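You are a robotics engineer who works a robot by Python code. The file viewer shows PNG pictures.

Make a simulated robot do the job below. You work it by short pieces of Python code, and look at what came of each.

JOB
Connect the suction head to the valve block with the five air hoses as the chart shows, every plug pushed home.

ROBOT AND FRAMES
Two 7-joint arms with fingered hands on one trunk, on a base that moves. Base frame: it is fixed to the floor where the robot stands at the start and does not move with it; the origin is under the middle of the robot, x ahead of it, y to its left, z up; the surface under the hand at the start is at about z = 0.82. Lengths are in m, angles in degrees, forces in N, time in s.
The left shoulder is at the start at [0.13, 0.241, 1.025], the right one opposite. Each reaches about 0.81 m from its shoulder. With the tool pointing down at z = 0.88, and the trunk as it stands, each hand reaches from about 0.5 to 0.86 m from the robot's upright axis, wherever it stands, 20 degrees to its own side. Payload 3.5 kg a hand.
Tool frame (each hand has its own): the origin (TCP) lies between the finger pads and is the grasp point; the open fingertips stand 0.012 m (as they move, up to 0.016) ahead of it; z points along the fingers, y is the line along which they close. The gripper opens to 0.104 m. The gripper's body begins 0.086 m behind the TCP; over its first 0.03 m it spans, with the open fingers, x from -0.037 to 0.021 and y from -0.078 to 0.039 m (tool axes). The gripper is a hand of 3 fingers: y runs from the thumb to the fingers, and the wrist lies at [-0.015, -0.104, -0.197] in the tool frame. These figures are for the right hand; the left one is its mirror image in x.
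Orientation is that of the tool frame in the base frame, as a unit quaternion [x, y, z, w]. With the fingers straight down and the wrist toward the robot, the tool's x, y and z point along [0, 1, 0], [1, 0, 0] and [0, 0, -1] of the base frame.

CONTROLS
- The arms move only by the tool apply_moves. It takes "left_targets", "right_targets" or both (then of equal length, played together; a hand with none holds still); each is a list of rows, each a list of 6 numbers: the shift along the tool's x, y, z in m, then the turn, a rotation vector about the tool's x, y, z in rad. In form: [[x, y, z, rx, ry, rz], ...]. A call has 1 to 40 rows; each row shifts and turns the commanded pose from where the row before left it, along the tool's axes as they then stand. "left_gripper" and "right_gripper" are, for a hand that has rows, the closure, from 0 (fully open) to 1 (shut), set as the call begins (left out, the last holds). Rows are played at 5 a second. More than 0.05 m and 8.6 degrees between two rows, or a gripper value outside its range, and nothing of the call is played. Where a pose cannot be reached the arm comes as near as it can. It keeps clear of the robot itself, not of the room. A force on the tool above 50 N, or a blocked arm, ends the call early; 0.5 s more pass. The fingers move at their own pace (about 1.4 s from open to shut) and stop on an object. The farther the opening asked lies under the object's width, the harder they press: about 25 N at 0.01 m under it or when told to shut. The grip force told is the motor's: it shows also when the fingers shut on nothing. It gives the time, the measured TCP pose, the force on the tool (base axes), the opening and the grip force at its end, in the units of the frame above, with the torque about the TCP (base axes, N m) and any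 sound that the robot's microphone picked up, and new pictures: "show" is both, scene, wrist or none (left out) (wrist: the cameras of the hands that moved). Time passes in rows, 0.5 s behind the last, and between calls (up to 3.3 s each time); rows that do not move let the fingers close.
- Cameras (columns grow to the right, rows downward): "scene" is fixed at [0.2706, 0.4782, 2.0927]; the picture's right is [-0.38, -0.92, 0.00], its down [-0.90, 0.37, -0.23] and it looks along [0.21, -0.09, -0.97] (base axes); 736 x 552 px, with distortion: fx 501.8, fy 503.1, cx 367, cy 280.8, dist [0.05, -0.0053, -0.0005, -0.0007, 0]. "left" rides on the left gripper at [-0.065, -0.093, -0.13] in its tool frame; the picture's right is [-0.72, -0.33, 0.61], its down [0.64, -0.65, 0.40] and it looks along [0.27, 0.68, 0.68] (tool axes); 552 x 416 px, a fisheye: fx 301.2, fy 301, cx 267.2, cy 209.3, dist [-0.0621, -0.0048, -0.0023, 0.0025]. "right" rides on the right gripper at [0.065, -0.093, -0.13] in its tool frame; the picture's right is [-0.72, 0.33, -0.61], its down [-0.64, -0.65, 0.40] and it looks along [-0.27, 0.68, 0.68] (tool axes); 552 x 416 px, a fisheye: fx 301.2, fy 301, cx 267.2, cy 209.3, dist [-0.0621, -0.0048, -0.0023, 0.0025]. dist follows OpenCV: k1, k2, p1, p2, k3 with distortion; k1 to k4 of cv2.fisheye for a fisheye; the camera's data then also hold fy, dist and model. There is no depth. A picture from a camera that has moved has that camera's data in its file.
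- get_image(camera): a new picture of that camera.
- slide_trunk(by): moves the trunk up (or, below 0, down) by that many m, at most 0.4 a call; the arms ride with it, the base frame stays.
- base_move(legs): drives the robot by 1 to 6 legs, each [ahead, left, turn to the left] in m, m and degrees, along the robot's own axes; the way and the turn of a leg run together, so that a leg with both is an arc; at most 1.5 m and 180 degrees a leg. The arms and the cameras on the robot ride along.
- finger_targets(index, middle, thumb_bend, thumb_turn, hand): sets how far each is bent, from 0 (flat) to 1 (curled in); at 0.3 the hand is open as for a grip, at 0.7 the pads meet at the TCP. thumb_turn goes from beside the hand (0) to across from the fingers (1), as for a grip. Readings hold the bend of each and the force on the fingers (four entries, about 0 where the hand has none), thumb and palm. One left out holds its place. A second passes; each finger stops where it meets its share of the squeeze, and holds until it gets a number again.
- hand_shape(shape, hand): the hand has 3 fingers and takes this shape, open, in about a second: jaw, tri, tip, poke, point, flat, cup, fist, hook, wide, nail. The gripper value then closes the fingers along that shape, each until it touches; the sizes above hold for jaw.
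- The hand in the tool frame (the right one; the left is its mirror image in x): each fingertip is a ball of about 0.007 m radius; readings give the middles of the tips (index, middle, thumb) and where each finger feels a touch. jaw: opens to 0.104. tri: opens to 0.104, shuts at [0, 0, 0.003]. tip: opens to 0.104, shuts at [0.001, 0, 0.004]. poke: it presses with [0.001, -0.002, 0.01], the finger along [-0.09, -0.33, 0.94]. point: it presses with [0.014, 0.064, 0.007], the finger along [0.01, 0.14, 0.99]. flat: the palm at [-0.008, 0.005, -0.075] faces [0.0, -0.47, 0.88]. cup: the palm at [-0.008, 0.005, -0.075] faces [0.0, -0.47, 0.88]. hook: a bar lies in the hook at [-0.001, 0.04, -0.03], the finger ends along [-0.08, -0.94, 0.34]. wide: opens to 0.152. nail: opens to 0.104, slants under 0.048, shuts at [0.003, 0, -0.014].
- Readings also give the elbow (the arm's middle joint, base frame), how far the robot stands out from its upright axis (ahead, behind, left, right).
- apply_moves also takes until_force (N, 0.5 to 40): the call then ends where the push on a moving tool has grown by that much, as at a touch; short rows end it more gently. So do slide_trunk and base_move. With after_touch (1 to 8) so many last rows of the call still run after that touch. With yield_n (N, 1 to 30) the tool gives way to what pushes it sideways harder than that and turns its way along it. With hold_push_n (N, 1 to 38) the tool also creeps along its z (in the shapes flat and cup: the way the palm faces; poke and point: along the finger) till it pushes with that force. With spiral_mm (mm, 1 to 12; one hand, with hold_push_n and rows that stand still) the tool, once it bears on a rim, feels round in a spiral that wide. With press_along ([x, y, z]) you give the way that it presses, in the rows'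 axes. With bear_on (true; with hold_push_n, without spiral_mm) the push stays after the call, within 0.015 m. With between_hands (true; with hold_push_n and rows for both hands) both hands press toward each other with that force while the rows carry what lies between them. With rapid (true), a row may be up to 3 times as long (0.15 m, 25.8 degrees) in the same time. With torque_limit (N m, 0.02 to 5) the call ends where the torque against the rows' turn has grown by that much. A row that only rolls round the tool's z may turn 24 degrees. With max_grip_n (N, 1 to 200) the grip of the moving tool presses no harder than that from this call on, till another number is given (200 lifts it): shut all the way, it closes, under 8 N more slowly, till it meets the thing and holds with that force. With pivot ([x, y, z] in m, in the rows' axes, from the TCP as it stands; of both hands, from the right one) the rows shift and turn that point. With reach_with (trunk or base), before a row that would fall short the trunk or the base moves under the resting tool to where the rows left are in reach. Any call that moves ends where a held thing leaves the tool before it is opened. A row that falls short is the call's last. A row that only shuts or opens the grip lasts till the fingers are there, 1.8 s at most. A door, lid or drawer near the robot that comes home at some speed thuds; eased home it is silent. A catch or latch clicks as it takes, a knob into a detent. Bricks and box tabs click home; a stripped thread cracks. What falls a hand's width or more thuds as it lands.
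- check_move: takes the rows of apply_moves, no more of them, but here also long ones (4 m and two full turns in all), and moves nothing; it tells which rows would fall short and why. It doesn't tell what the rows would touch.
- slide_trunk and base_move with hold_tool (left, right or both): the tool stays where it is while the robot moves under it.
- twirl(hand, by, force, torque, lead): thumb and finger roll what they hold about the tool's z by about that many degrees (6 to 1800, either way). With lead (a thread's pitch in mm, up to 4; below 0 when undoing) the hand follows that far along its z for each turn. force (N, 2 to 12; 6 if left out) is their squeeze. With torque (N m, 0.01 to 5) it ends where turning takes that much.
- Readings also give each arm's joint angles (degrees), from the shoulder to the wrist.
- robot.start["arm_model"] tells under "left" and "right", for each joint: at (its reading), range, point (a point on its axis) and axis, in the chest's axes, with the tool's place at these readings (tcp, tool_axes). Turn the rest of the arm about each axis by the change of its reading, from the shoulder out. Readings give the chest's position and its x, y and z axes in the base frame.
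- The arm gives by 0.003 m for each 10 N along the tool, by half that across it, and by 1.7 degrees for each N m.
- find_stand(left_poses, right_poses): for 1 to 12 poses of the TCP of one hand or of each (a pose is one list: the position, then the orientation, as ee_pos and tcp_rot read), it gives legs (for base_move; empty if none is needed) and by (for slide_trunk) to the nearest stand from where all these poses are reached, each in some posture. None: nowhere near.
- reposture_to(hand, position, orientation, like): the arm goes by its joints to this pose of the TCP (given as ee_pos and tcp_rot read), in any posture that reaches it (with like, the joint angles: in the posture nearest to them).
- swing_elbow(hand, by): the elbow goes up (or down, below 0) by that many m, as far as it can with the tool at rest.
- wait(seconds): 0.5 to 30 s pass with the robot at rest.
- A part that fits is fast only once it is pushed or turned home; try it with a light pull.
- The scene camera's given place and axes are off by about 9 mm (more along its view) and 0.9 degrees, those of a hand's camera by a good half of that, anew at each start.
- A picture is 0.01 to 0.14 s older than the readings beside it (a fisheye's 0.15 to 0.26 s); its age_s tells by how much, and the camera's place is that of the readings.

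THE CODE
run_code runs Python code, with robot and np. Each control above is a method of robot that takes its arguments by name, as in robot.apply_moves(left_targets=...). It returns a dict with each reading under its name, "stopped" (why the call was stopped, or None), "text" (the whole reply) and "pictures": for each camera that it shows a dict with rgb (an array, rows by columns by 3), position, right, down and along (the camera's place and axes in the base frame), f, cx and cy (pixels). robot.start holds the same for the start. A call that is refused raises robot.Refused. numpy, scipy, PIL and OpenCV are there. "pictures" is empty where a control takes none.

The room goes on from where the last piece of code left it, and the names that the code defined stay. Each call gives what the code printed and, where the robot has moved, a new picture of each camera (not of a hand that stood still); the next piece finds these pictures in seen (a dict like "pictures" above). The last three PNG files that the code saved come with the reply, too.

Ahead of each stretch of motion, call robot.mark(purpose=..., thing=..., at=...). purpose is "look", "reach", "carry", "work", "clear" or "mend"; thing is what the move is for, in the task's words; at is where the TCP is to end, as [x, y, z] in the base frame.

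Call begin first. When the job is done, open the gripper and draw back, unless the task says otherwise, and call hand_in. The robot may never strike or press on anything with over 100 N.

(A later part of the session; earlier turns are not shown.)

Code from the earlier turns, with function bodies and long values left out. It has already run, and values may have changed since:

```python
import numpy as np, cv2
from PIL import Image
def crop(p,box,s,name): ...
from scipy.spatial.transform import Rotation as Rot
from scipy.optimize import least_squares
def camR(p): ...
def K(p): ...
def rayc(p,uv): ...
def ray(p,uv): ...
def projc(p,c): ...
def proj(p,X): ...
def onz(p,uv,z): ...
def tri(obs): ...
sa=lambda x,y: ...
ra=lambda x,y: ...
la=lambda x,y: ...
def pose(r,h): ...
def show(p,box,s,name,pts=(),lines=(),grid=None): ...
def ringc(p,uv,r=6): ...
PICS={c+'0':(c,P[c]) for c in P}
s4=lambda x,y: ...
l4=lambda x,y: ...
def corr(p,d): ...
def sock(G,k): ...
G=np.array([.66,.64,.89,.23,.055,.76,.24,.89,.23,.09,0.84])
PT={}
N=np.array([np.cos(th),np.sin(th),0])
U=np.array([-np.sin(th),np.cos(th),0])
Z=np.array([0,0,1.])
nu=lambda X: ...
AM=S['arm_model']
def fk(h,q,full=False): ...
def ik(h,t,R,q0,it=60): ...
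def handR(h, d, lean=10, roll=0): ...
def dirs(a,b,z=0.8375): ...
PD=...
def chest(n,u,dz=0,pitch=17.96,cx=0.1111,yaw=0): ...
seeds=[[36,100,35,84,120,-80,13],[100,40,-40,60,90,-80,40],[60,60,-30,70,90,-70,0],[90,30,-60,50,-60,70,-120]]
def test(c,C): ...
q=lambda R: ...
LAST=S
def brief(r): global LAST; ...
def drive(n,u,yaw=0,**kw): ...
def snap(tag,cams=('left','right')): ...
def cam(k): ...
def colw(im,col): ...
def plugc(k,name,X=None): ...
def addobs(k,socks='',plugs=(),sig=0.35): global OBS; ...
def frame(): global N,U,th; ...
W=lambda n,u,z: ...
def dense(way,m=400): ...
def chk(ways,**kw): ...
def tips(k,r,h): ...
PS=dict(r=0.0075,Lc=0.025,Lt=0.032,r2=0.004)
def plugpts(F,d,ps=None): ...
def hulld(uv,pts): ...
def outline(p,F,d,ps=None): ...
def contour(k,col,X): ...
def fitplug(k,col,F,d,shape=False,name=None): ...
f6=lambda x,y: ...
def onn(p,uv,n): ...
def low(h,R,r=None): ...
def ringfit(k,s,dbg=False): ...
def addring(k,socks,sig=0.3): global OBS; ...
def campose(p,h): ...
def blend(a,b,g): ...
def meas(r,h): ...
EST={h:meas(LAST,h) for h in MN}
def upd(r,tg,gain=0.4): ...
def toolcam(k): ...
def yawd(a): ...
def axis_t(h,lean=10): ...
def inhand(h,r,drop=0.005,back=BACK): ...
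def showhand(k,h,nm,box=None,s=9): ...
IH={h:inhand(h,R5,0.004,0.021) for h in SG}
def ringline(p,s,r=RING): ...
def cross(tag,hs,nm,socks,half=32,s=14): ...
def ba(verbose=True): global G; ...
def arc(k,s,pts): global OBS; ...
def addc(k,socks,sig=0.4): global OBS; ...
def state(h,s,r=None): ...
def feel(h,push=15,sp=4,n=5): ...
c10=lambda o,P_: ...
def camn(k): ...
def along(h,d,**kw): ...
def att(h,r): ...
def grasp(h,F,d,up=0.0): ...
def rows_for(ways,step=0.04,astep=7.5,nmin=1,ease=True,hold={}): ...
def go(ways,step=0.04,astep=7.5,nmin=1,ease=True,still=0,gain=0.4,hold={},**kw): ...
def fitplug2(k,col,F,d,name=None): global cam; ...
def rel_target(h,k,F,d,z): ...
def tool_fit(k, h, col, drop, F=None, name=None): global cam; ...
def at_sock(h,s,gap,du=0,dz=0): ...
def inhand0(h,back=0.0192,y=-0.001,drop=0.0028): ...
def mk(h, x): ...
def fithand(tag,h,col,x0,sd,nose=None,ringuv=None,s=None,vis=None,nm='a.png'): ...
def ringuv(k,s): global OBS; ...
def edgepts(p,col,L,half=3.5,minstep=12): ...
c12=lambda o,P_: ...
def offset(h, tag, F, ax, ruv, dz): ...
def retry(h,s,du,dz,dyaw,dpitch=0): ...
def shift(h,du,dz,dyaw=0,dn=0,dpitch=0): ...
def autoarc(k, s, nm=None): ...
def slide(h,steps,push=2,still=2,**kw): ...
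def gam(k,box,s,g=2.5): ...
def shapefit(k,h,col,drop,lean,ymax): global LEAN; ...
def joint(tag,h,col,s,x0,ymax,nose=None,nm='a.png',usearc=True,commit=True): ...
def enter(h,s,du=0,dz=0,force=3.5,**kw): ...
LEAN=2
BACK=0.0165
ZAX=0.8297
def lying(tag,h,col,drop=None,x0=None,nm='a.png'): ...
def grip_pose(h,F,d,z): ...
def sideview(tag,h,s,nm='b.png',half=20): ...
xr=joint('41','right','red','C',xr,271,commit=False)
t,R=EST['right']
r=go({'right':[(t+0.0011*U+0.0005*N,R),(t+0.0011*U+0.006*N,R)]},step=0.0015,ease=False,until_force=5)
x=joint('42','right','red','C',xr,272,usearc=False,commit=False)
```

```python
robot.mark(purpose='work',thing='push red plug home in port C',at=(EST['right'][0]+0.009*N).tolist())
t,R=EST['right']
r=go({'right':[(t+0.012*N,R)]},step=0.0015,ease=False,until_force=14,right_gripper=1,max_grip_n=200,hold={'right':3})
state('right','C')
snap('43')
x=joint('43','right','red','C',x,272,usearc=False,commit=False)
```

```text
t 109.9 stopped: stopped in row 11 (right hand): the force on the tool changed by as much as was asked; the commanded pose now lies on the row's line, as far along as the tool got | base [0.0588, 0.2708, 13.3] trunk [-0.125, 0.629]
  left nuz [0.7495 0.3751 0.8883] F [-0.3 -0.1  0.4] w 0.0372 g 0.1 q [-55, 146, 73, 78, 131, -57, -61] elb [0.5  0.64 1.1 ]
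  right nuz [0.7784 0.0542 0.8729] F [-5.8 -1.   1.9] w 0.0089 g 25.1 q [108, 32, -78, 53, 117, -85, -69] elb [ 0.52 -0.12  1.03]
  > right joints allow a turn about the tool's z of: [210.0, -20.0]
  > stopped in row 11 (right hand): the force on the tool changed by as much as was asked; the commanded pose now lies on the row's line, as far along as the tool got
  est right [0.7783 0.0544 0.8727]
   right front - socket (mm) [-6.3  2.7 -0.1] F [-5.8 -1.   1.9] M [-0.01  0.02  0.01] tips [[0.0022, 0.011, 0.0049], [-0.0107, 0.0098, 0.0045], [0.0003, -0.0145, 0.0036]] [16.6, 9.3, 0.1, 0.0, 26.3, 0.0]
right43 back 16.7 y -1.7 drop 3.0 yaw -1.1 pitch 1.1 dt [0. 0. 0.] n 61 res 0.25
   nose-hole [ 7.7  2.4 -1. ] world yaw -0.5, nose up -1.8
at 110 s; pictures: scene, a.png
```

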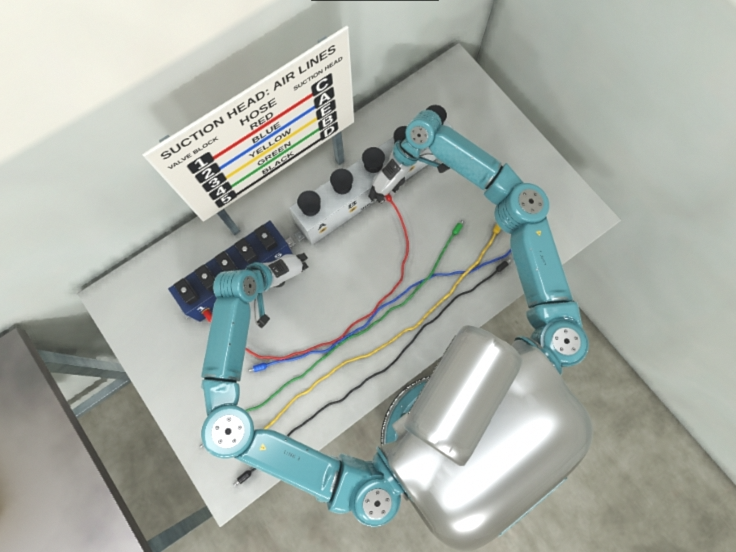

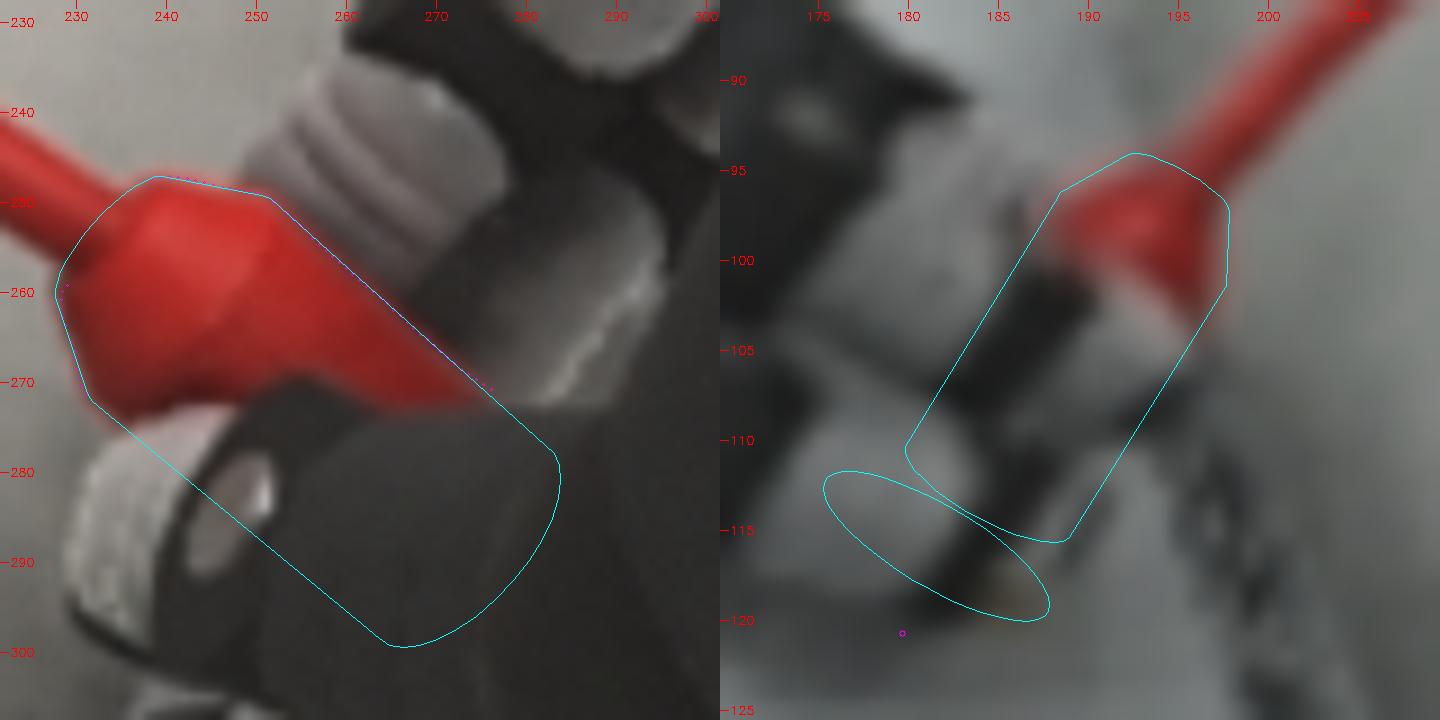

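```python
t,R=EST['right']
r=go({'right':[(t+0.019*N-0.0003*U,R)]},step=0.002,ease=False,until_force=21)
state('right','C')
snap('44')
x=joint('44','right','red','C',x,272,usearc=False,commit=False)
```

```text
t 112.5 stopped: stopped in row 10 (right hand): the force on the tool changed by as much as was asked; the commanded pose now lies on the row's line, as far along as the tool got | base [0.0589, 0.2708, 13.3] trunk [-0.125, 0.629]
  left nuz [0.7489 0.3738 0.8896] F [-0.   0.7 -0.5] w 0.0372 g 0.0 q [-55, 146, 73, 78, 131, -57, -61] elb [0.5  0.64 1.09]
  right nuz [0.7863 0.0533 0.8746] F [-8.5 -2.   1.6] w 0.0081 g 25.0 q [108, 30, -77, 48, 116, -86, -72] elb [ 0.53 -0.11  1.03]
  > right joints allow a turn about the tool's z of: [200.0, -10.0]
  > stopped in row 10 (right hand): the force on the tool changed by as much as was asked; the commanded pose now lies on the row's line, as far along as the tool got
  est right [0.7867 0.0527 0.8742]
   right front - socket (mm) [2.2 1.2 1.7] F [-8.5 -2.   1.6] M [-0.08 -0.21  0.21] tips [[0.014, 0.008, 0.0031], [-0.0104, 0.0101, 0.0045], [0.0055, -0.0158, 0.0024]] [18.2, 18.8, 0.0, 0.0, 28.5, 0.1]
right44 back 10.3 y -3.5 drop 3.4 yaw 2.3 pitch 0.4 dt [0. 0. 0.] n 73 res 0.28
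   nose-hole [9.8 0.7 1.1] world yaw 3.5, nose up -0.3
at 112 s; pictures: scene, right, a.png
```

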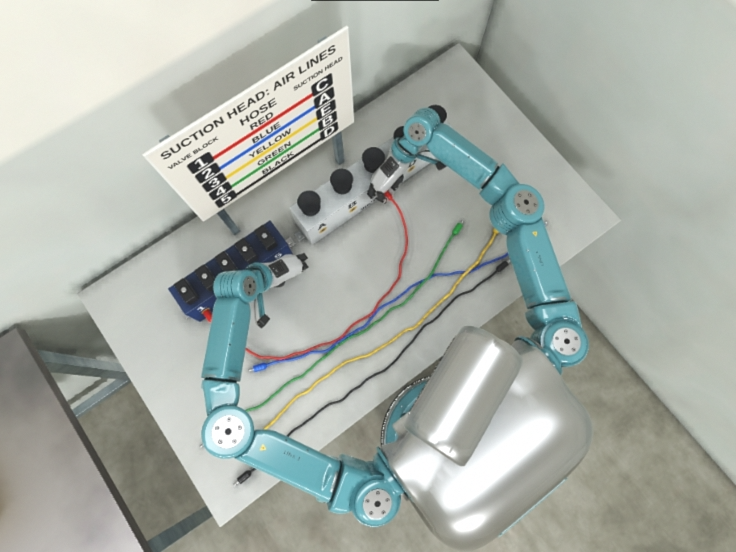

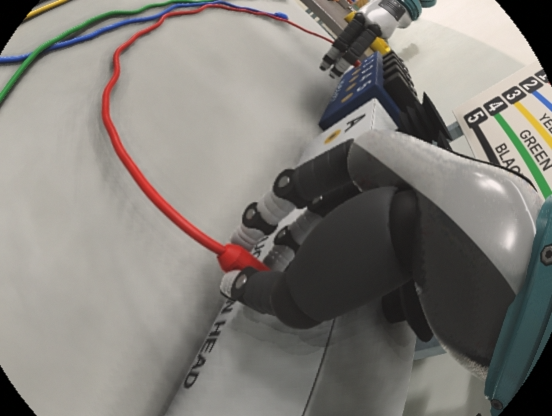

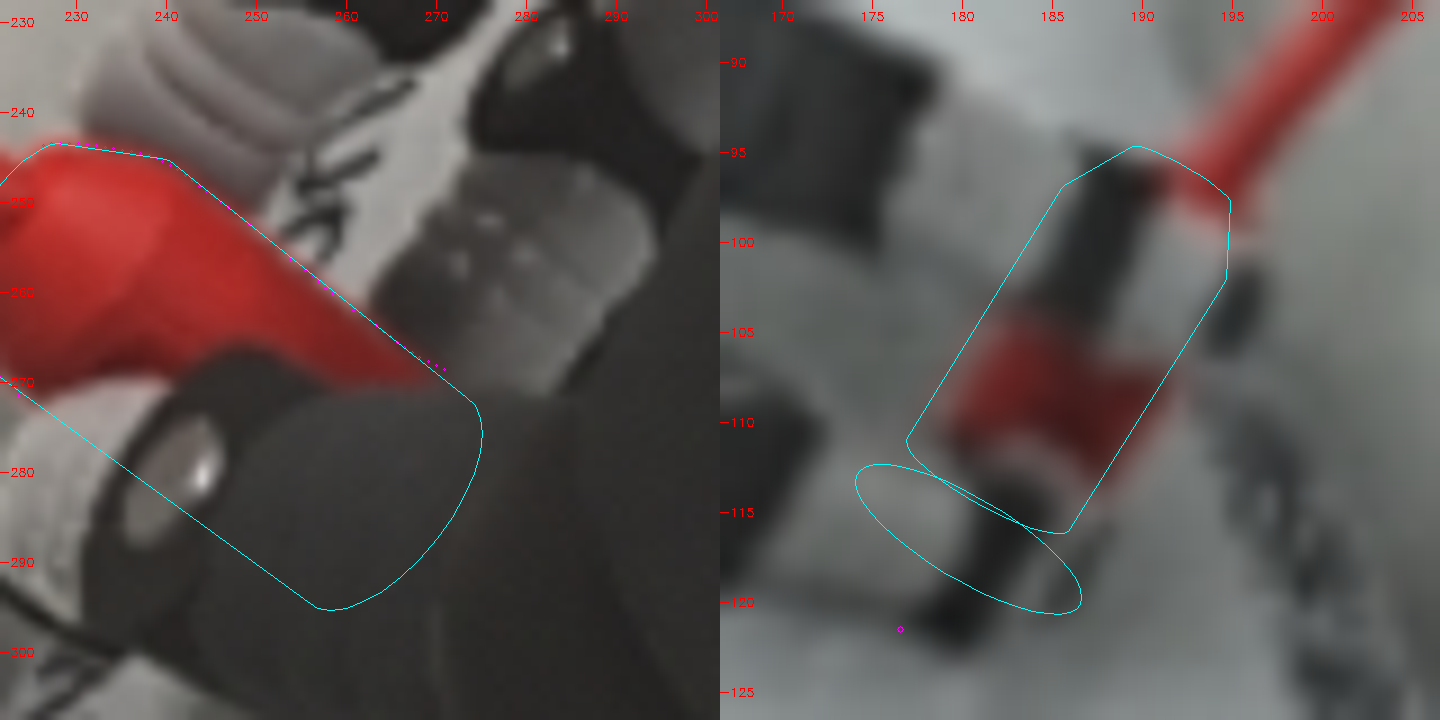

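```python
t,R=EST['right']; R0=handR('right',N,LEAN)
T=W(0.7745,0.0535,0.8733)
robot.mark(purpose='work',thing='regrip red plug farther back to press it home',at=T.tolist())
r=go({'right':[(T,R0)]},step=0.003,ease=False,right_gripper=0.72,still=1)
state('right','C')
snap('45')
def seated(tag,h,col,s,x0,ymax=999,nm='a.png'):
    # plug standing in its socket, fingers open: fit all five
    k=h+tag; p=toolcam(k); t,R=EST[h]; x=np.array(x0,float); x0=x.copy(); sd=np.array([.004,.003,.001,.05,.04])
    for half in(7,5,3,2):
        F,a=mk(h,x); c=edgepts(p,col,outline(p,F,a),half); c=c[c[:,1]<ymax]; c=c[np.linalg.norm(c-proj(p,F-a*(PS['Lt']+0.003)),axis=1)>8.5]
        sol=least_squares(lambda x:np.r_[hulld(proj(p,plugpts(*mk(h,x))),c)/0.7,(x-x0)/sd],x,x_scale=sd,loss='cauchy',f_scale=max(1,half/3)); x=sol.x
    F,a=mk(h,x); A=R@a
    print(k,'back %.1f y %.1f drop %.1f yaw %.1f pitch %.1f'%(*(x[:3]*1e3),*np.degrees(x[3:5])),'n',len(c),'res',np.median(np.abs(sol.fun[:len(c)]*.7)).round(2))
    print('   front-socket',(nu(t+R@F-sock(G,s))*1e3).round(1),'world yaw %.1f, nose up %.1f'%(np.degrees(A@U),np.degrees(A[2])))
    m=proj(p,F-0.015*a).astype(int); im=show(p,(m[0]-50,m[1]-50,m[0]+50,m[1]+50),7,nm,[(*u,0.15) for u in c],[outline(p,F,a)],grid=10)
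    return x
x=seated('45','right','red','C',[0.022,-0.002,0.003,0,0],285)
Image.fromarray(gam('left45',(160,75,230,135),12,1.6)).save('b.png')
```

```text
t 113.9 stopped: None | base [0.0587, 0.2707, 13.3] trunk [-0.125, 0.629]
  left nuz [0.7495 0.374  0.8891] F [-0.  -0.5 -0.4] w 0.0372 g 0.1 q [-55, 146, 73, 78, 131, -57, -61] elb [0.5  0.64 1.1 ]
  right nuz [0.7774 0.0561 0.8726] F [-0.5 -0.5 -0.3] w 0.0293 g 0.0 q [107, 33, -77, 56, 115, -83, -67] elb [ 0.52 -0.13  1.02]
  > right joints allow a turn about the tool's z of: [210.0, -20.0]
  err right [ 3.8  2.5 -1.6] [ 0.11 -0.23 -0.71] ff [0.0, 0.1, 0.0, 0.1, 0.1, 0.0]
   right front - socket (mm) [-6.2  3.9 -0.8] F [-0.5 -0.5 -0.3] M [-0.02 -0.01  0.01] tips [[0.0058, 0.0225, 0.0037], [-0.0108, 0.0214, 0.0039], [0.0006, -0.023, 0.0033]] [0.0, 0.1, 0.0, 0.1, 0.1, 0.0]
right45 back 19.9 y -4.1 drop 2.4 yaw 2.7 pitch 0.8 n 80 res 0.08
   front-socket [-4.1  2.5 -0.6] world yaw 2.0, nose up -0.5
at 114 s; pictures: scene, right, a.png, b.png
```

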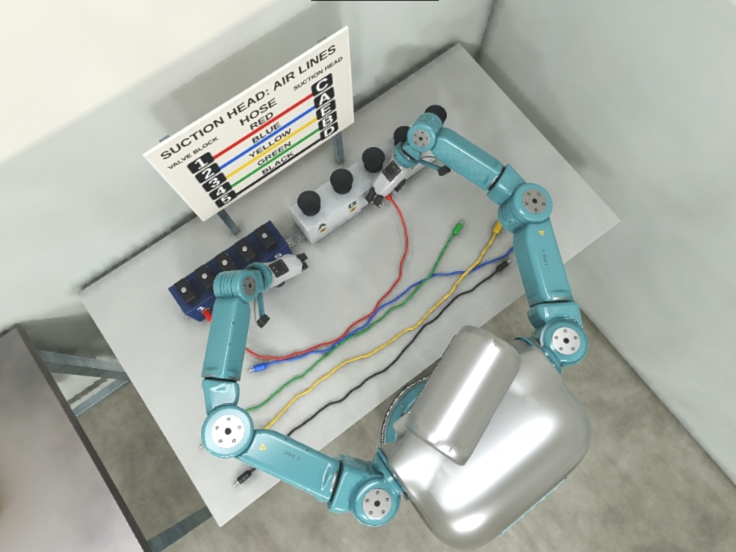

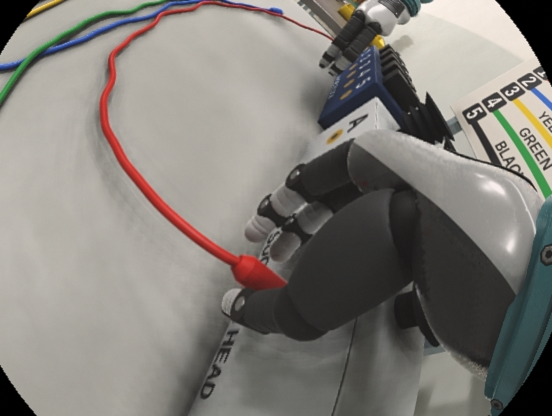

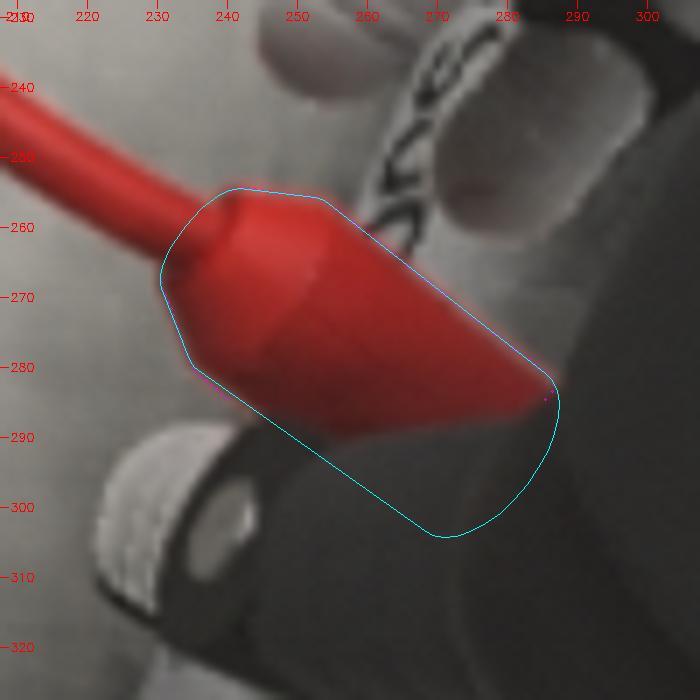

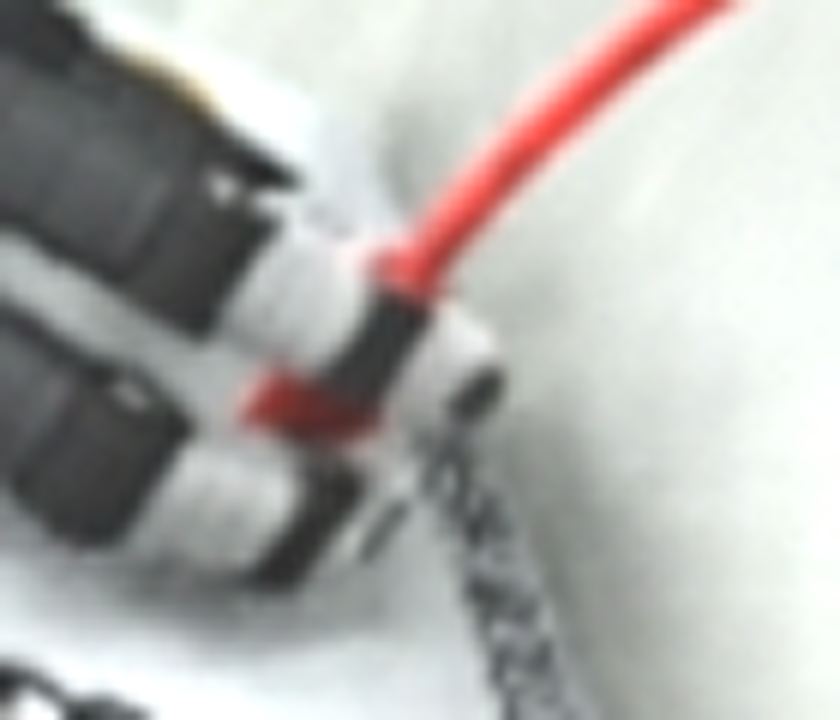

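```python
t,R=EST['right']; R0=handR('right',yawd(0.8),LEAN)
T=t-0.0022*N-0.0029*U+0.0004*Z
robot.mark(purpose='work',thing='press red plug home in port C',at=(T+0.005*N).tolist())
r=go({'right':[(T,R0)]},step=0.004,ease=False,right_gripper=1,max_grip_n=200,still=4)
print(r['right_fingertips'],r['right_finger forces'])
t,R=EST['right']
r=go({'right':[(t+0.018*N,R)]},step=0.003,ease=False,until_force=26)
state('right','C')
snap('46')
x=seated('46','right','red','C',[0.018,-0.002,0.003,0,0],271)
```

```text
t 115.4 stopped: None | base [0.0587, 0.2707, 13.3] trunk [-0.125, 0.629]
  left nuz [0.7508 0.3746 0.8892] F [-0.3  0.2 -0.2] w 0.0372 g 0.1 q [-55, 146, 73, 78, 131, -57, -61] elb [0.5  0.64 1.1 ]
  right nuz [0.775  0.0529 0.8725] F [-1.4 -0.1 -0.4] w 0.0108 g 18.0 q [107, 33, -77, 56, 115, -84, -68] elb [ 0.52 -0.13  1.03]
  > right joints allow a turn about the tool's z of: [210.0, -20.0]
  err right [-0.9 -0.4 -0.4] [-0.33  0.12 -0.08] ff [9.2, 6.5, 0.0, 0.0, 16.6, 0.0]
[[0.006, 0.0096, 0.0036], [-0.0105, 0.0122, 0.0047], [-0.0002, -0.0142, 0.0029]] [9.2, 6.5, 0.0, 0.0, 16.6, 0.0]
t 117.4 stopped: stopped in row 7 (right hand): the force on the tool changed by as much as was asked; the commanded pose now lies on the row's line, as far along as the tool got | base [0.0588, 0.2708, 13.3] trunk [-0.125, 0.629]
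  left nuz [0.7497 0.3752 0.8897] F [-0.3  0.3  0.3] w 0.0372 g 0.1 q [-55, 146, 73, 78, 131, -57, -61] elb [0.5  0.64 1.09]
  right nuz [0.7788 0.054  0.871 ] F [-9.6 -0.2  0.9] w 0.0085 g 24.8 q [107, 31, -76, 51, 115, -86, -70] elb [ 0.52 -0.12  1.03]
  > right joints allow a turn about the tool's z of: [210.0, -20.0]
  > heard: snap
  > stopped in row 7 (right hand): the force on the tool changed by as much as was asked; the commanded pose now lies on the row's line, as far along as the tool got
  est right [0.7787 0.0538 0.8711]
   right front - socket (mm) [-5.8  2.3 -1.7] F [-9.6 -0.2  0.9] M [0.02 0.03 0.13] tips [[0.0053, 0.0113, 0.0051], [-0.012, 0.0114, 0.0036], [0.0018, -0.0135, 0.0032]] [18.0, 9.2, 0.1, 0.0, 23.9, 0.0]
right46 back 22.6 y 0.7 drop 2.9 yaw -1.9 pitch 0.4 n 48 res 0.13
   front-socket [-1.   4.3 -1.9] world yaw -0.4, nose up -1.2
at 117 s; pictures: scene, right, a.png
```

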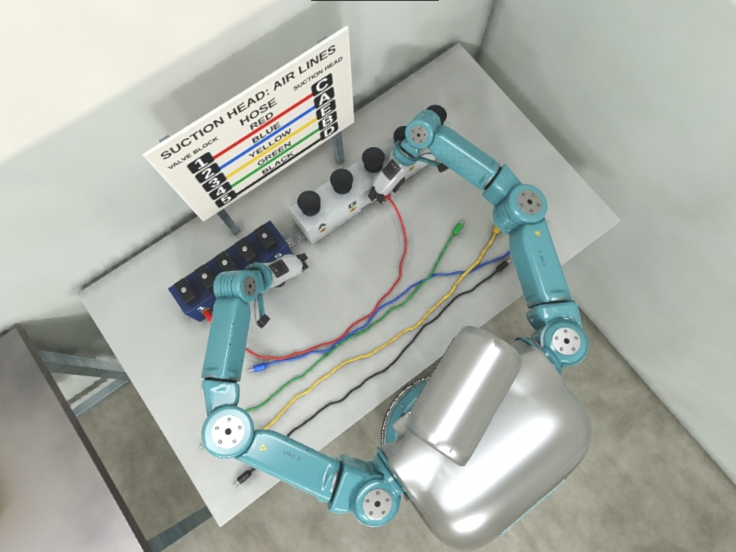

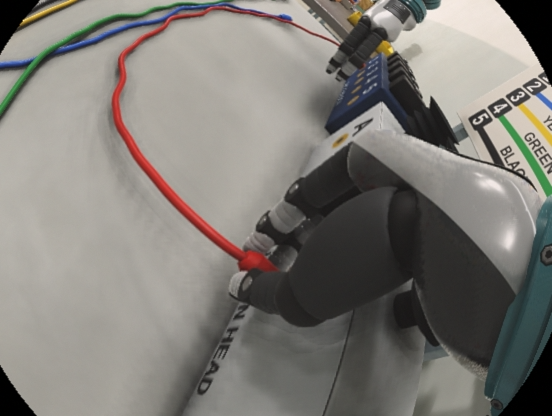

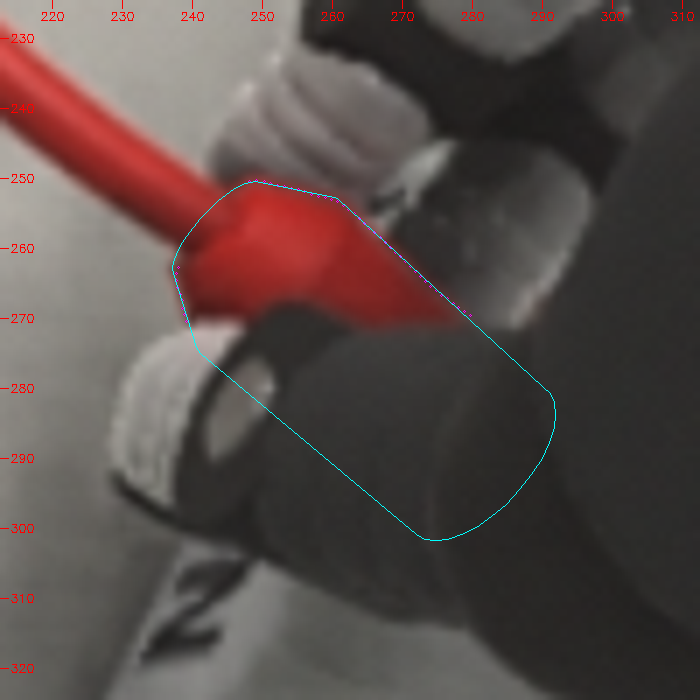

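```python
t,R=EST['right']
robot.mark(purpose='work',thing='light pull on red plug in port C',at=(t-0.003*N).tolist())
r=go({'right':[(t-0.009*N,R)]},step=0.003,ease=False,until_force=12)
state('right','C')
snap('47')
x=seated('47','right','red','C',x,271)
```

```text
t 118.5 stopped: None | base [0.0589, 0.2708, 13.3] trunk [-0.125, 0.629]
  left nuz [0.7502 0.3752 0.8885] F [0.1 0.3 0.3] w 0.0372 g 0.0 q [-55, 146, 73, 78, 131, -57, -61] elb [0.5  0.64 1.09]
  right nuz [0.7767 0.0516 0.873 ] F [ 8.1 -0.   0.4] w 0.0081 g 25.2 q [106, 33, -76, 56, 115, -84, -68] elb [ 0.52 -0.13  1.03]
  > right joints allow a turn about the tool's z of: [210.0, -20.0]
  err right [ 7.4 -1.5  1.4] [ 0.15 -0.66 -1.01] ff [13.7, 9.5, 0.0, 0.0, 23.8, 0.1]
   right front - socket (mm) [-7.4  0.5 -0.1] F [ 8.1 -0.   0.4] M [0.06 0.02 0.01] tips [[0.0046, 0.0093, 0.004], [-0.0131, 0.0126, 0.0045], [-0.0008, -0.0128, 0.003]] [13.7, 9.5, 0.0, 0.0, 23.8, 0.1]
right47 back 24.4 y 0.8 drop 2.7 yaw -1.3 pitch -0.0 n 45 res 0.1
   front-socket [-0.8  2.7  0. ] world yaw -0.8, nose up -0.1
at 118 s; pictures: scene, a.png
```

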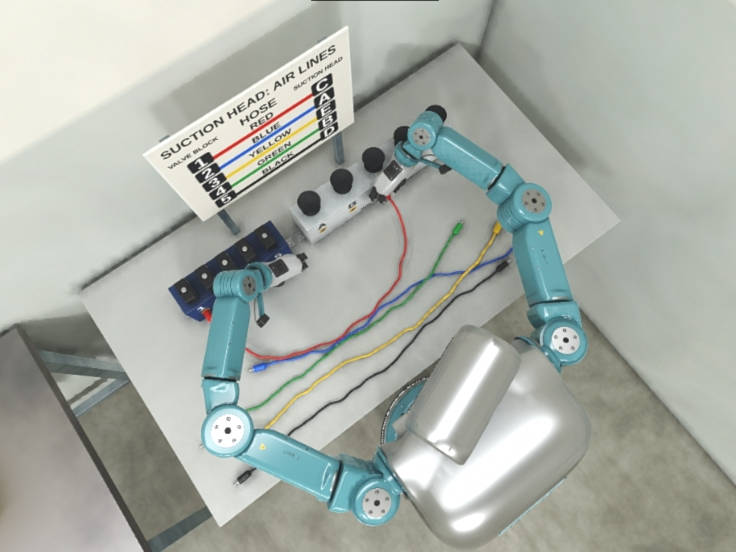

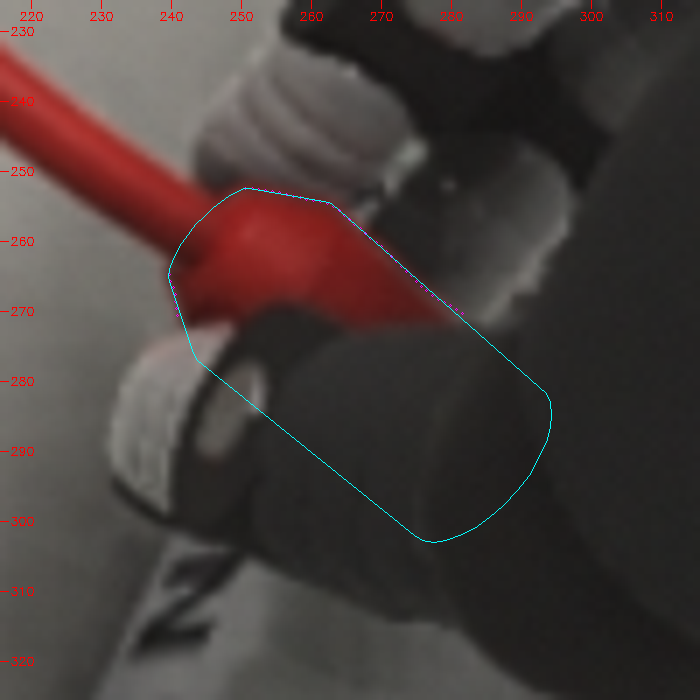

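```python
print(seeds, {k:nu(v) for k,v in PT.items() if k.startswith('p_')})
PL={'greenL':(0.547,0.747,91),'greenR':(0.611,-0.054,-68),'yelL':(0.489,0.660,91),'yelR':(0.548,-0.138,-60),'blueL':(0.635,0.557,78),'bluR':(0.485,-0.223,-97),'blkL':(0.430,0.728,90),'blkR':(0.462,-0.081,-90)}
POS={'left':[],'right':[]}
for k,(n,u,y) in PL.items():
    h='left' if k[-1]=='L' else 'right'; POS[h].append((k,W(n,u,0.832),handR(h,yawd(y),2)))
for s in '2345': POS['left'].append((s,sock(G,s)-0.018*N+0.003*Z,handR('left',N,2)))
for s in 'ABDE': POS['right'].append((s,sock(G,s)-0.018*N+0.003*Z,handR('right',N,2)))
c0=np.array(LAST['chest position']); C0=np.array(LAST['chest axes']).T; b0=np.r_[LAST['robot x, y, heading'][:2],0]
print(nu(b0),nu(c0))
import time; t0=time.time()
for dn in(0,-0.04,-0.08,-0.12):
  for du in (0,):
    for dz in (0,0.08):
        print(dn,du,dz); test(c0+dn*N+du*U+dz*Z,C0)
print(time.time()-t0)
```

```text
[[36, 100, 35, 84, 120, -80, 13], [100, 40, -40, 60, 90, -80, 40], [60, 60, -30, 70, 90, -70, 0], [90, 30, -60, 50, -60, 70, -120]] {'p_blkL': array([0.4285, 0.7275, 0.8299]), 'p_blkR': array([ 0.4614, -0.0811,  0.8297]), 'p_bluR': array([ 0.4839, -0.2231,  0.83  ]), 'p_blueL': array([0.636 , 0.5565, 0.8299]), 'p_greenL': array([0.546 , 0.7471, 0.83  ]), 'p_greenR': array([ 0.6101, -0.0546,  0.8302]), 'p_redL': array([0.7731, 0.4552, 0.8299]), 'p_redR': array([ 0.7733, -0.354 ,  0.83  ]), 'p_yelL': array([0.4879, 0.6595, 0.8299]), 'p_yelR': array([ 0.5473, -0.1384,  0.83  ])}
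[0.1182 0.2507 0.    ] [0.2327 0.2526 1.0307]
0 0 0
   greenL:19 yelL:X25 blueL:14 blkL:4 2:19 3:23 4:27 5:29 
   greenR:11 yelR:13 bluR:6 blkR:X149 A:30 B:30 D:18 E:X18 
0 0 0.08
   greenL:21 yelL:X6 blueL:16 blkL:6 2:24 3:28 4:32 5:34 
   greenR:13 yelR:15 bluR:8 blkR:X136 A:30 B:35 D:23 E:X17 
-0.04 0 0
   greenL:25 yelL:2 blueL:23 blkL:7 2:X19 3:X8 4:9 5:9 
   greenR:20 yelR:20 bluR:11 blkR:X98 A:X13 B:14 D:X21 E:X49 
-0.04 0 0.08
   greenL:27 yelL:4 blueL:25 blkL:9 2:X19 3:X7 4:9 5:12 
   greenR:22 yelR:22 bluR:13 blkR:X80 A:X11 B:17 D:X21 E:X47 
-0.08 0 0
   greenL:32 yelL:8 blueL:32 blkL:11 2:X54 3:X41 4:X39 5:X36 
   greenR:29 yelR:28 bluR:16 blkR:X41 A:X50 B:X34 D:X57 E:X80 
-0.08 0 0.08
   greenL:34 yelL:11 blueL:34 blkL:13 2:X52 3:X42 4:X40 5:X39 
   greenR:31 yelR:30 bluR:18 blkR:X20 A:X50 B:X38 D:X55 E:X86 
-0.12 0 0
   greenL:40 yelL:16 blueL:43 blkL:17 2:X93 3:X83 4:X67 5:X77 
   greenR:39 yelR:36 bluR:23 blkR:2 A:X78 B:X75 D:X95 E:X120 
-0.12 0 0.08
   greenL:42 yelL:18 blueL:45 blkL:19 2:X85 3:X82 4:X77 5:X76 
   greenR:41 yelR:38 bluR:25 blkR:5 A:X84 B:X75 D:X94 E:X123 
17.106507539749146
at 118 s; pictures: none, as the robot has not moved
```

```python
for dn in(0.025,0,-0.02):
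  for du in (-0.16,-0.08,0.08,0.16):
        print(dn,du); test(c0+dn*N+du*U+0.04*Z,C0)
```

```text
0.025 -0.16
   greenL:39 yelL:26 blueL:29 blkL:31 2:X19 3:14 4:21 5:25 
   greenR:2 yelR:X77 bluR:X209 blkR:X222 A:X31 B:25 D:33 E:28 
0.025 -0.08
   greenL:34 yelL:9 blueL:17 blkL:21 2:17 3:23 4:27 5:30 
   greenR:2 yelR:X12 bluR:X84 blkR:X398 A:22 B:38 D:29 E:23 
0.025 0.08
   greenL:2 yelL:X163 blueL:5 blkL:X99 2:30 3:33 4:35 5:37 
   greenR:16 yelR:25 bluR:21 blkR:X54 A:35 B:31 D:16 E:X34 
0.025 0.16
   greenL:X67 yelL:X267 blueL:7 blkL:X273 2:34 3:36 4:35 5:26 
   greenR:30 yelR:35 bluR:34 blkR:8 A:31 B:26 D:X26 E:X82 
0 -0.16
   greenL:41 yelL:29 blueL:34 blkL:32 2:X34 3:X16 4:17 5:22 
   greenR:7 yelR:X31 bluR:X162 blkR:X207 A:X39 B:18 D:31 E:26 
0 -0.08
   greenL:37 yelL:11 blueL:22 blkL:22 2:X3 3:19 4:24 5:28 
   greenR:7 yelR:2 bluR:X58 blkR:X273 A:14 B:33 D:27 E:19 
0 0.08
   greenL:6 yelL:X125 blueL:11 blkL:X86 2:28 3:30 4:33 5:33 
   greenR:21 yelR:28 bluR:23 blkR:X37 A:33 B:28 D:X9 E:X49 
0 0.16
   greenL:X28 yelL:X201 blueL:12 blkL:X233 2:32 3:34 4:29 5:19 
   greenR:34 yelR:40 bluR:36 blkR:10 A:29 B:23 D:X42 E:X104 
-0.02 -0.16
   greenL:44 yelL:30 blueL:38 blkL:33 2:X54 3:X32 4:X14 5:19 
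   greenR:12 yelR:0 bluR:X126 blkR:X172 A:X45 B:X9 D:29 E:23 
-0.02 -0.08
   greenL:39 yelL:14 blueL:26 blkL:23 2:X24 3:X4 4:21 5:25 
   greenR:11 yelR:6 bluR:X36 blkR:X217 A:X13 B:26 D:24 E:X3 
-0.02 0.08
   greenL:9 yelL:X94 blueL:15 blkL:X71 2:25 3:28 4:31 5:27 
   greenR:25 yelR:31 bluR:25 blkR:X19 A:31 B:26 D:X27 E:X72 
-0.02 0.16
   greenL:0 yelL:X147 blueL:17 blkL:X201 2:30 3:32 4:22 5:X7 
   greenR:38 yelR:43 bluR:37 blkR:12 A:27 B:20 D:X62 E:X120
at 118 s; pictures: none, as the robot has not moved
```

```python
snap('48',('scene','left','right'))
p=cam('scene48')
def FD(k):
    n,u,y=PL[k]; d=yawd(y); return W(n,u,ZAX)+d*0.0125,d
print(PD.keys() if 'PD' in globals() else None)
res={}
for k,col in(('blueL','blue'),('greenR','green')):
    F,d=FD(k); res[k]=fitplug('scene48',col,F,d,False,'a.png' if k=='blueL' else 'b.png')
Image.fromarray(PICS['left48'][1]['rgb']).save('c.png')
```

```text
dict_keys(['redL', 'redR', 'greenL', 'greenR', 'yelL', 'yelR', 'blueL', 'bluR', 'blkL', 'blkR'])
scene48 blue front [0.6212 0.5776 0.8294] yaw 69.4 rms 0.36 71 
scene48 green front [ 0.6119 -0.065   0.8294] yaw -71.3 rms 0.34 64
at 118 s; pictures: a.png, b.png, c.png
```

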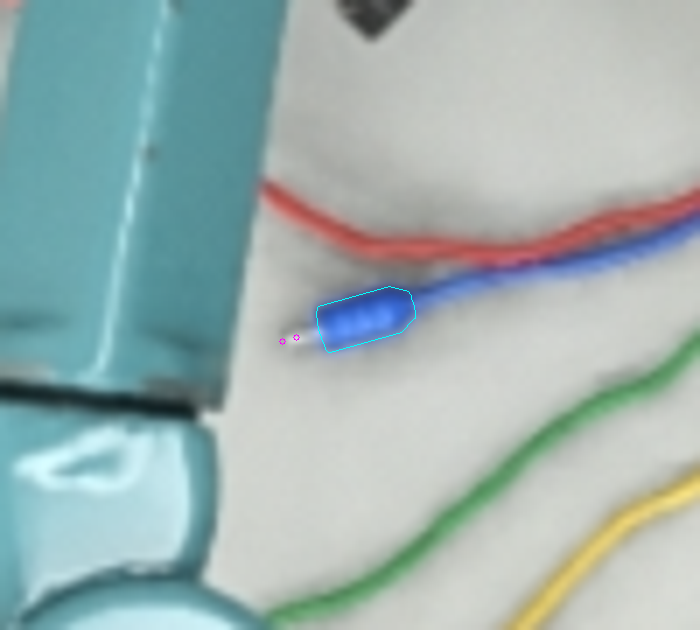

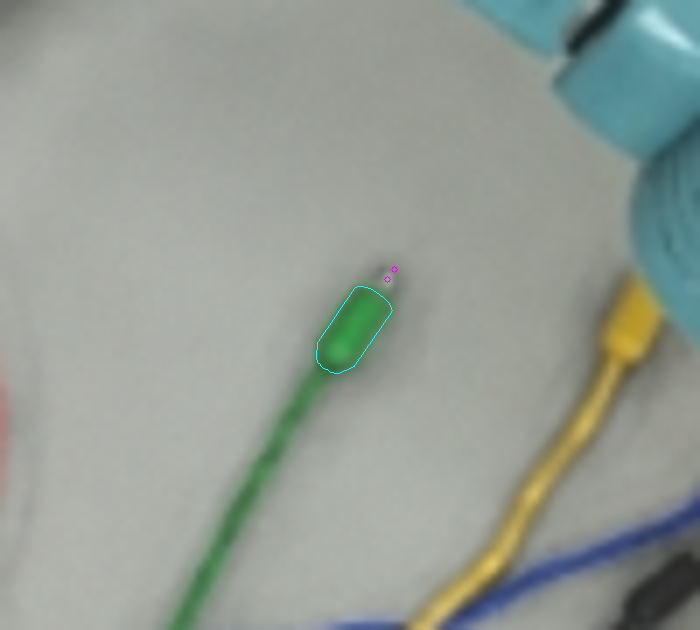

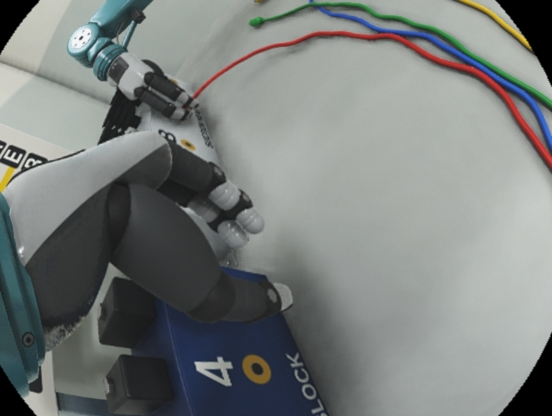

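```python
BACK=0.0168
def cway(h,ways):
    # long rows straight between poses
    t,R=EST[h]; rows=[]
    for t1,R1 in ways:
        rows.append([*map(float,R.T@(t1-t)),*map(float,Rot.from_matrix(R.T@R1).as_rotvec())]); t,R=t1,R1
    r=robot.check_move(**{h+'_targets':rows}); print(h,r['text']); return r
def ins(h,s,gap=0.02): return sock(G,s)-(gap+0.017)*N+0.003*Z,handR(h,N,2)
Fb,db=res['blueL']; Fg,dg=res['greenR']
up=lambda P,z:(P[0]+z*Z,P[1])
gb=grip_pose('left',Fb,db,0.832); gg=grip_pose('right',Fg,dg,0.832)
gl=grip_pose('left',*FD('greenL'),0.832)
cway('left',[up(gb,0.03),gb,up(gb,0.04),ins('left','2'),ins('left','2',-0.004)])
cway('left',[up(gb,0.03),gb,up(gb,0.04),ins('left','2'),up(ins('left','2'),0.04),up(gl,0.04),gl,up(gl,0.04),ins('left','4'),ins('left','4',-0.004)])
cway('right',[up(EST['right'],0.03),up(gg,0.03),gg,up(gg,0.06),ins('right','B'),ins('right','B',-0.004)])
c0=np.array(LAST['chest position']); C0=np.array(LAST['chest axes']).T
for nm,P in (('now',EST['left']),('blue',gb),('2',ins('left','2',0)),('green',gl),('4',ins('left','4',0)),('5',ins('left','5',0))):
    for q0 in ([-55,146,73,78,131,-57,-61],[100,40,-85,60,110,-80,-60]):
        q,e,m,el=ik('left',C0.T@(P[0]-c0),C0.T@P[1],q0); print(nm,q.round(),round(e*1e3,1),round(m),nu(c0+C0@el).round(2))
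```

```text
left left hand would fall short: row 5 (row 5: joint 1, 2 at its end (1 is at the shoulder); short by 0.005 m and 0.0 degrees; another posture of the arm reaches the last pose; with reach_with the robot looks for a place from which the rows are in reach)
left fingertips at the last pose, as now bent (base frame): [[0.649, 0.672, 0.869], [0.665, 0.675, 0.869], [0.643, 0.725, 0.87]]
left left hand would fall short: row 10 (row 10: joint 1, 2 at its end (1 is at the shoulder); short by 0.023 m and 0.0 degrees; another posture of the arm reaches the last pose; with reach_with the robot looks for a place from which the rows are in reach)
left fingertips at the last pose, as now bent (base frame): [[0.674, 0.565, 0.869], [0.689, 0.567, 0.869], [0.668, 0.618, 0.87]]
right every row is in reach
right fingertips at the last pose, as now bent (base frame): [[0.725, 0.326, 0.868], [0.742, 0.331, 0.869], [0.736, 0.305, 0.869]]
now [-55. 145.  74.  79. 130. -57. -60.] 0.0 2 [0.5  0.64 1.09]
now [100.  33. -65.  79. 100. -77. -50.] 0.0 38 [0.52 0.64 1.  ]
blue [ -8. 105.  21. 131.  73. -46.  37.] 0.0 13 [0.31 0.78 1.09]
blue [ 89.  84. -69. 131.  70. -61.  30.] 0.0 13 [0.31 0.79 1.01]
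2 [-63. 146.  78.  41. 137. -86. -86.] 0.0 1 [0.51 0.64 1.06]
2 [104.  33. -65.  41. 107. -95. -80.] 0.0 20 [0.52 0.64 1.02]
green [-19.  61.  57. 125.  70. -79.  10.] 0.0 19 [0.19 0.77 0.92]
green [ 86. 113. -74. 125.  81. -47.  19.] 0.0 19 [0.17 0.78 1.07]
4 [-62. 147.  79.  53. 135. -75. -72.] 42.8 0 [0.52 0.63 1.06]
4 [102.  27. -65.  53. 105. -88. -65.] 0.0 27 [0.53 0.61 1.01]
5 [-63. 147.  81.  56. 132. -71. -66.] 88.2 0 [0.52 0.63 1.06]
5 [102.  21. -64.  53. 102. -85. -60.] 0.0 30 [0.54 0.58 1.01]
at 118 s; pictures: scene
```

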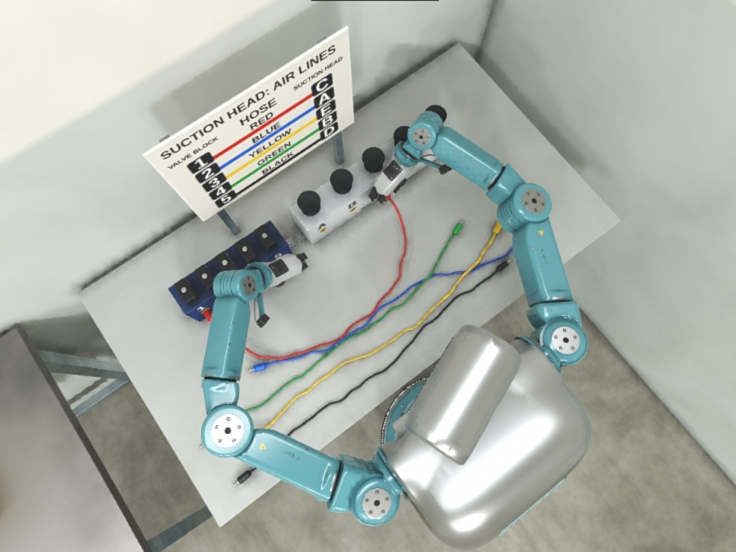

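```python
qa=np.array(LAST['left_joint angles'])
for zz in (0.035,0.06):
    P=up(gb,zz); qb,e,m,el=ik('left',C0.T@(P[0]-c0),C0.T@P[1],[89,84,-69,131,70,-61,30]); print(qb.round(),m)
    for s in np.linspace(0,1,11):
        t,R,pts,ax=fk('left',qa+(qb-qa)*s,True); print('  ',nu(c0+C0@t).round(3),'z',nu(C0@R[:,2]).round(2),'elb',nu(c0+C0@pts[3]).round(2))
# self-motion at the hover pose
P=up(gb,0.03); q,e,m,el=ik('left',C0.T@(P[0]-c0),C0.T@P[1],[-8,105,21,131,73,-46,37]); rg=np.array(AM['left']['range'])
sg=None
for i in range(60):
    tt,RR,pts,axs=fk('left',q,True); J=np.vstack([np.cross(axs,tt-pts).T,0.3*axs.T]); nv=np.linalg.svd(J)[2][-1]
    nv*=np.sign(nv[0]) if sg is None else np.sign(nv@sg); sg=nv
    e=np.r_[C0.T@(P[0]-c0)-tt,0.3*Rot.from_matrix(C0.T@P[1]@RR.T).as_rotvec()]
    q=q+nv*4+np.degrees(np.linalg.pinv(J)@e)
    if i%5==0: print(q.round(),nu(c0+C0@pts[3]).round(3))
```

```text
[ 89.  83. -61. 131.  76. -67.  29.] 13.370309532970282
   [0.752 0.376 0.888] z [ 0.17 -0.   -0.99] elb [0.51 0.64 1.09]
   [0.754 0.474 0.917] z [ 0.19  0.22 -0.96] elb [0.47 0.67 1.14]
   [0.737 0.569 0.945] z [ 0.15  0.38 -0.91] elb [0.42 0.7  1.17]
   [0.704 0.649 0.963] z [ 0.08  0.45 -0.89] elb [0.37 0.73 1.18]
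   [0.664 0.706 0.962] z [ 0.    0.44 -0.9 ] elb [0.32 0.75 1.17]
   [0.628 0.736 0.945] z [-0.06  0.38 -0.92] elb [0.28 0.77 1.15]
   [0.605 0.738 0.918] z [-0.09  0.29 -0.95] elb [0.26 0.78 1.12]
   [0.597 0.715 0.891] z [-0.09  0.19 -0.98] elb [0.25 0.79 1.08]
   [0.601 0.673 0.871] z [-0.07  0.11 -0.99] elb [0.26 0.79 1.05]
   [0.609 0.619 0.863] z [-0.04  0.06 -1.  ] elb [0.28 0.79 1.03]
   [0.615 0.562 0.867] z [ 0.01  0.03 -1.  ] elb [0.31 0.79 1.02]
[ 94.  82. -60. 130.  80. -71.  28.] 14.38358508386898
   [0.752 0.376 0.888] z [ 0.17 -0.   -0.99] elb [0.51 0.64 1.09]
   [0.754 0.475 0.921] z [ 0.19  0.22 -0.96] elb [0.47 0.67 1.14]
   [0.735 0.569 0.954] z [ 0.15  0.37 -0.92] elb [0.41 0.7  1.17]
   [0.701 0.648 0.973] z [ 0.08  0.43 -0.9 ] elb [0.36 0.73 1.18]
   [0.66  0.704 0.975] z [ 0.    0.42 -0.91] elb [0.31 0.75 1.17]
   [0.624 0.733 0.959] z [-0.05  0.35 -0.93] elb [0.28 0.77 1.15]
   [0.603 0.734 0.933] z [-0.08  0.26 -0.96] elb [0.25 0.78 1.12]
   [0.596 0.71  0.908] z [-0.08  0.16 -0.98] elb [0.25 0.79 1.08]
   [0.6   0.668 0.891] z [-0.06  0.08 -0.99] elb [0.26 0.8  1.05]
   [0.609 0.616 0.886] z [-0.03  0.04 -1.  ] elb [0.29 0.79 1.03]
   [0.615 0.562 0.892] z [ 0.01  0.03 -1.  ] elb [0.32 0.79 1.02]
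[ -0. 107.  18. 131.  80. -47.  34.] [0.306 0.781 1.1  ]
[  6. 117.   7. 131.  82. -36.  36.] [0.306 0.766 1.145]
[  7. 129.  -1. 131.  84. -23.  39.] [0.312 0.735 1.196]
[  6. 142.  -7. 131.  86. -10.  44.] [0.325 0.692 1.241]
[  4. 149. -10. 131.  77.  -2.  55.] [0.337 0.655 1.266]
[  4. 150. -11. 131.  63.  -1.  70.] [0.339 0.649 1.269]
[  4. 150. -11. 131.  49.  -1.  84.] [0.34  0.648 1.269]
[  4. 151. -11. 131.  35.  -1.  98.] [0.34  0.647 1.27 ]
[  4. 151. -11. 131.  21.  -0. 112.] [0.34  0.646 1.27 ]
[  4. 151. -11. 131.   6.  -0. 126.] [0.34  0.646 1.27 ]
[  4. 151. -11. 131.  -8.  -0. 140.] [0.341 0.645 1.271]
[  4. 151. -11. 131. -22.  -0. 155.] [0.341 0.645 1.271]
at 118 s; pictures: none, as the robot has not moved
```

```python
t,R=EST['right']
robot.mark(purpose='reach',thing='green hose, right plug',at=gg[0].tolist())
mid=(0.5*(t+gg[0])*[1,1,0]+0.905*Z,handR('right',yawd(-35),2))
ways={'right':[(t+0.022*Z-0.006*N,R),mid,up(gg,0.025)]}
r=go(ways,hold={'right':2},right_gripper=0.64,max_grip_n=10)
snap('49',('right',))
F,d,_=lying('49','right','green'); print(nu(F),np.degrees(np.arctan2(d@U,d@N)))
```

```text
t 123.8 stopped: None | base [0.0587, 0.2707, 13.3] trunk [-0.125, 0.629]
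  left nuz [0.751  0.3757 0.8885] F [-1.1 -0.4 -0.1] w 0.0372 g 0.2 q [-55, 146, 73, 78, 131, -57, -61] elb [0.5  0.64 1.09]
  right nuz [ 0.6021 -0.0493  0.8566] F [-0.2  0.8 -0.1] w 0.0369 g 0.0 q [105, 85, -80, 135, 73, -65, 35] elb [ 0.31 -0.29  1.03]
  > right joints allow a turn about the tool's z of: [140.0, -210.0]
  err right [-5.  -0.1 -0.8] [ 0.03  0.05 -0.03] ff [0.0, 0.0, 0.0, 0.0, 0.1, 0.0]
right49 back 17.2 side 1.0 yaw -0.9 (drop 26.5) 0.16 84
[ 0.6087 -0.065   0.8297] -72.21527160879248
at 124 s; pictures: scene, right, a.png
```

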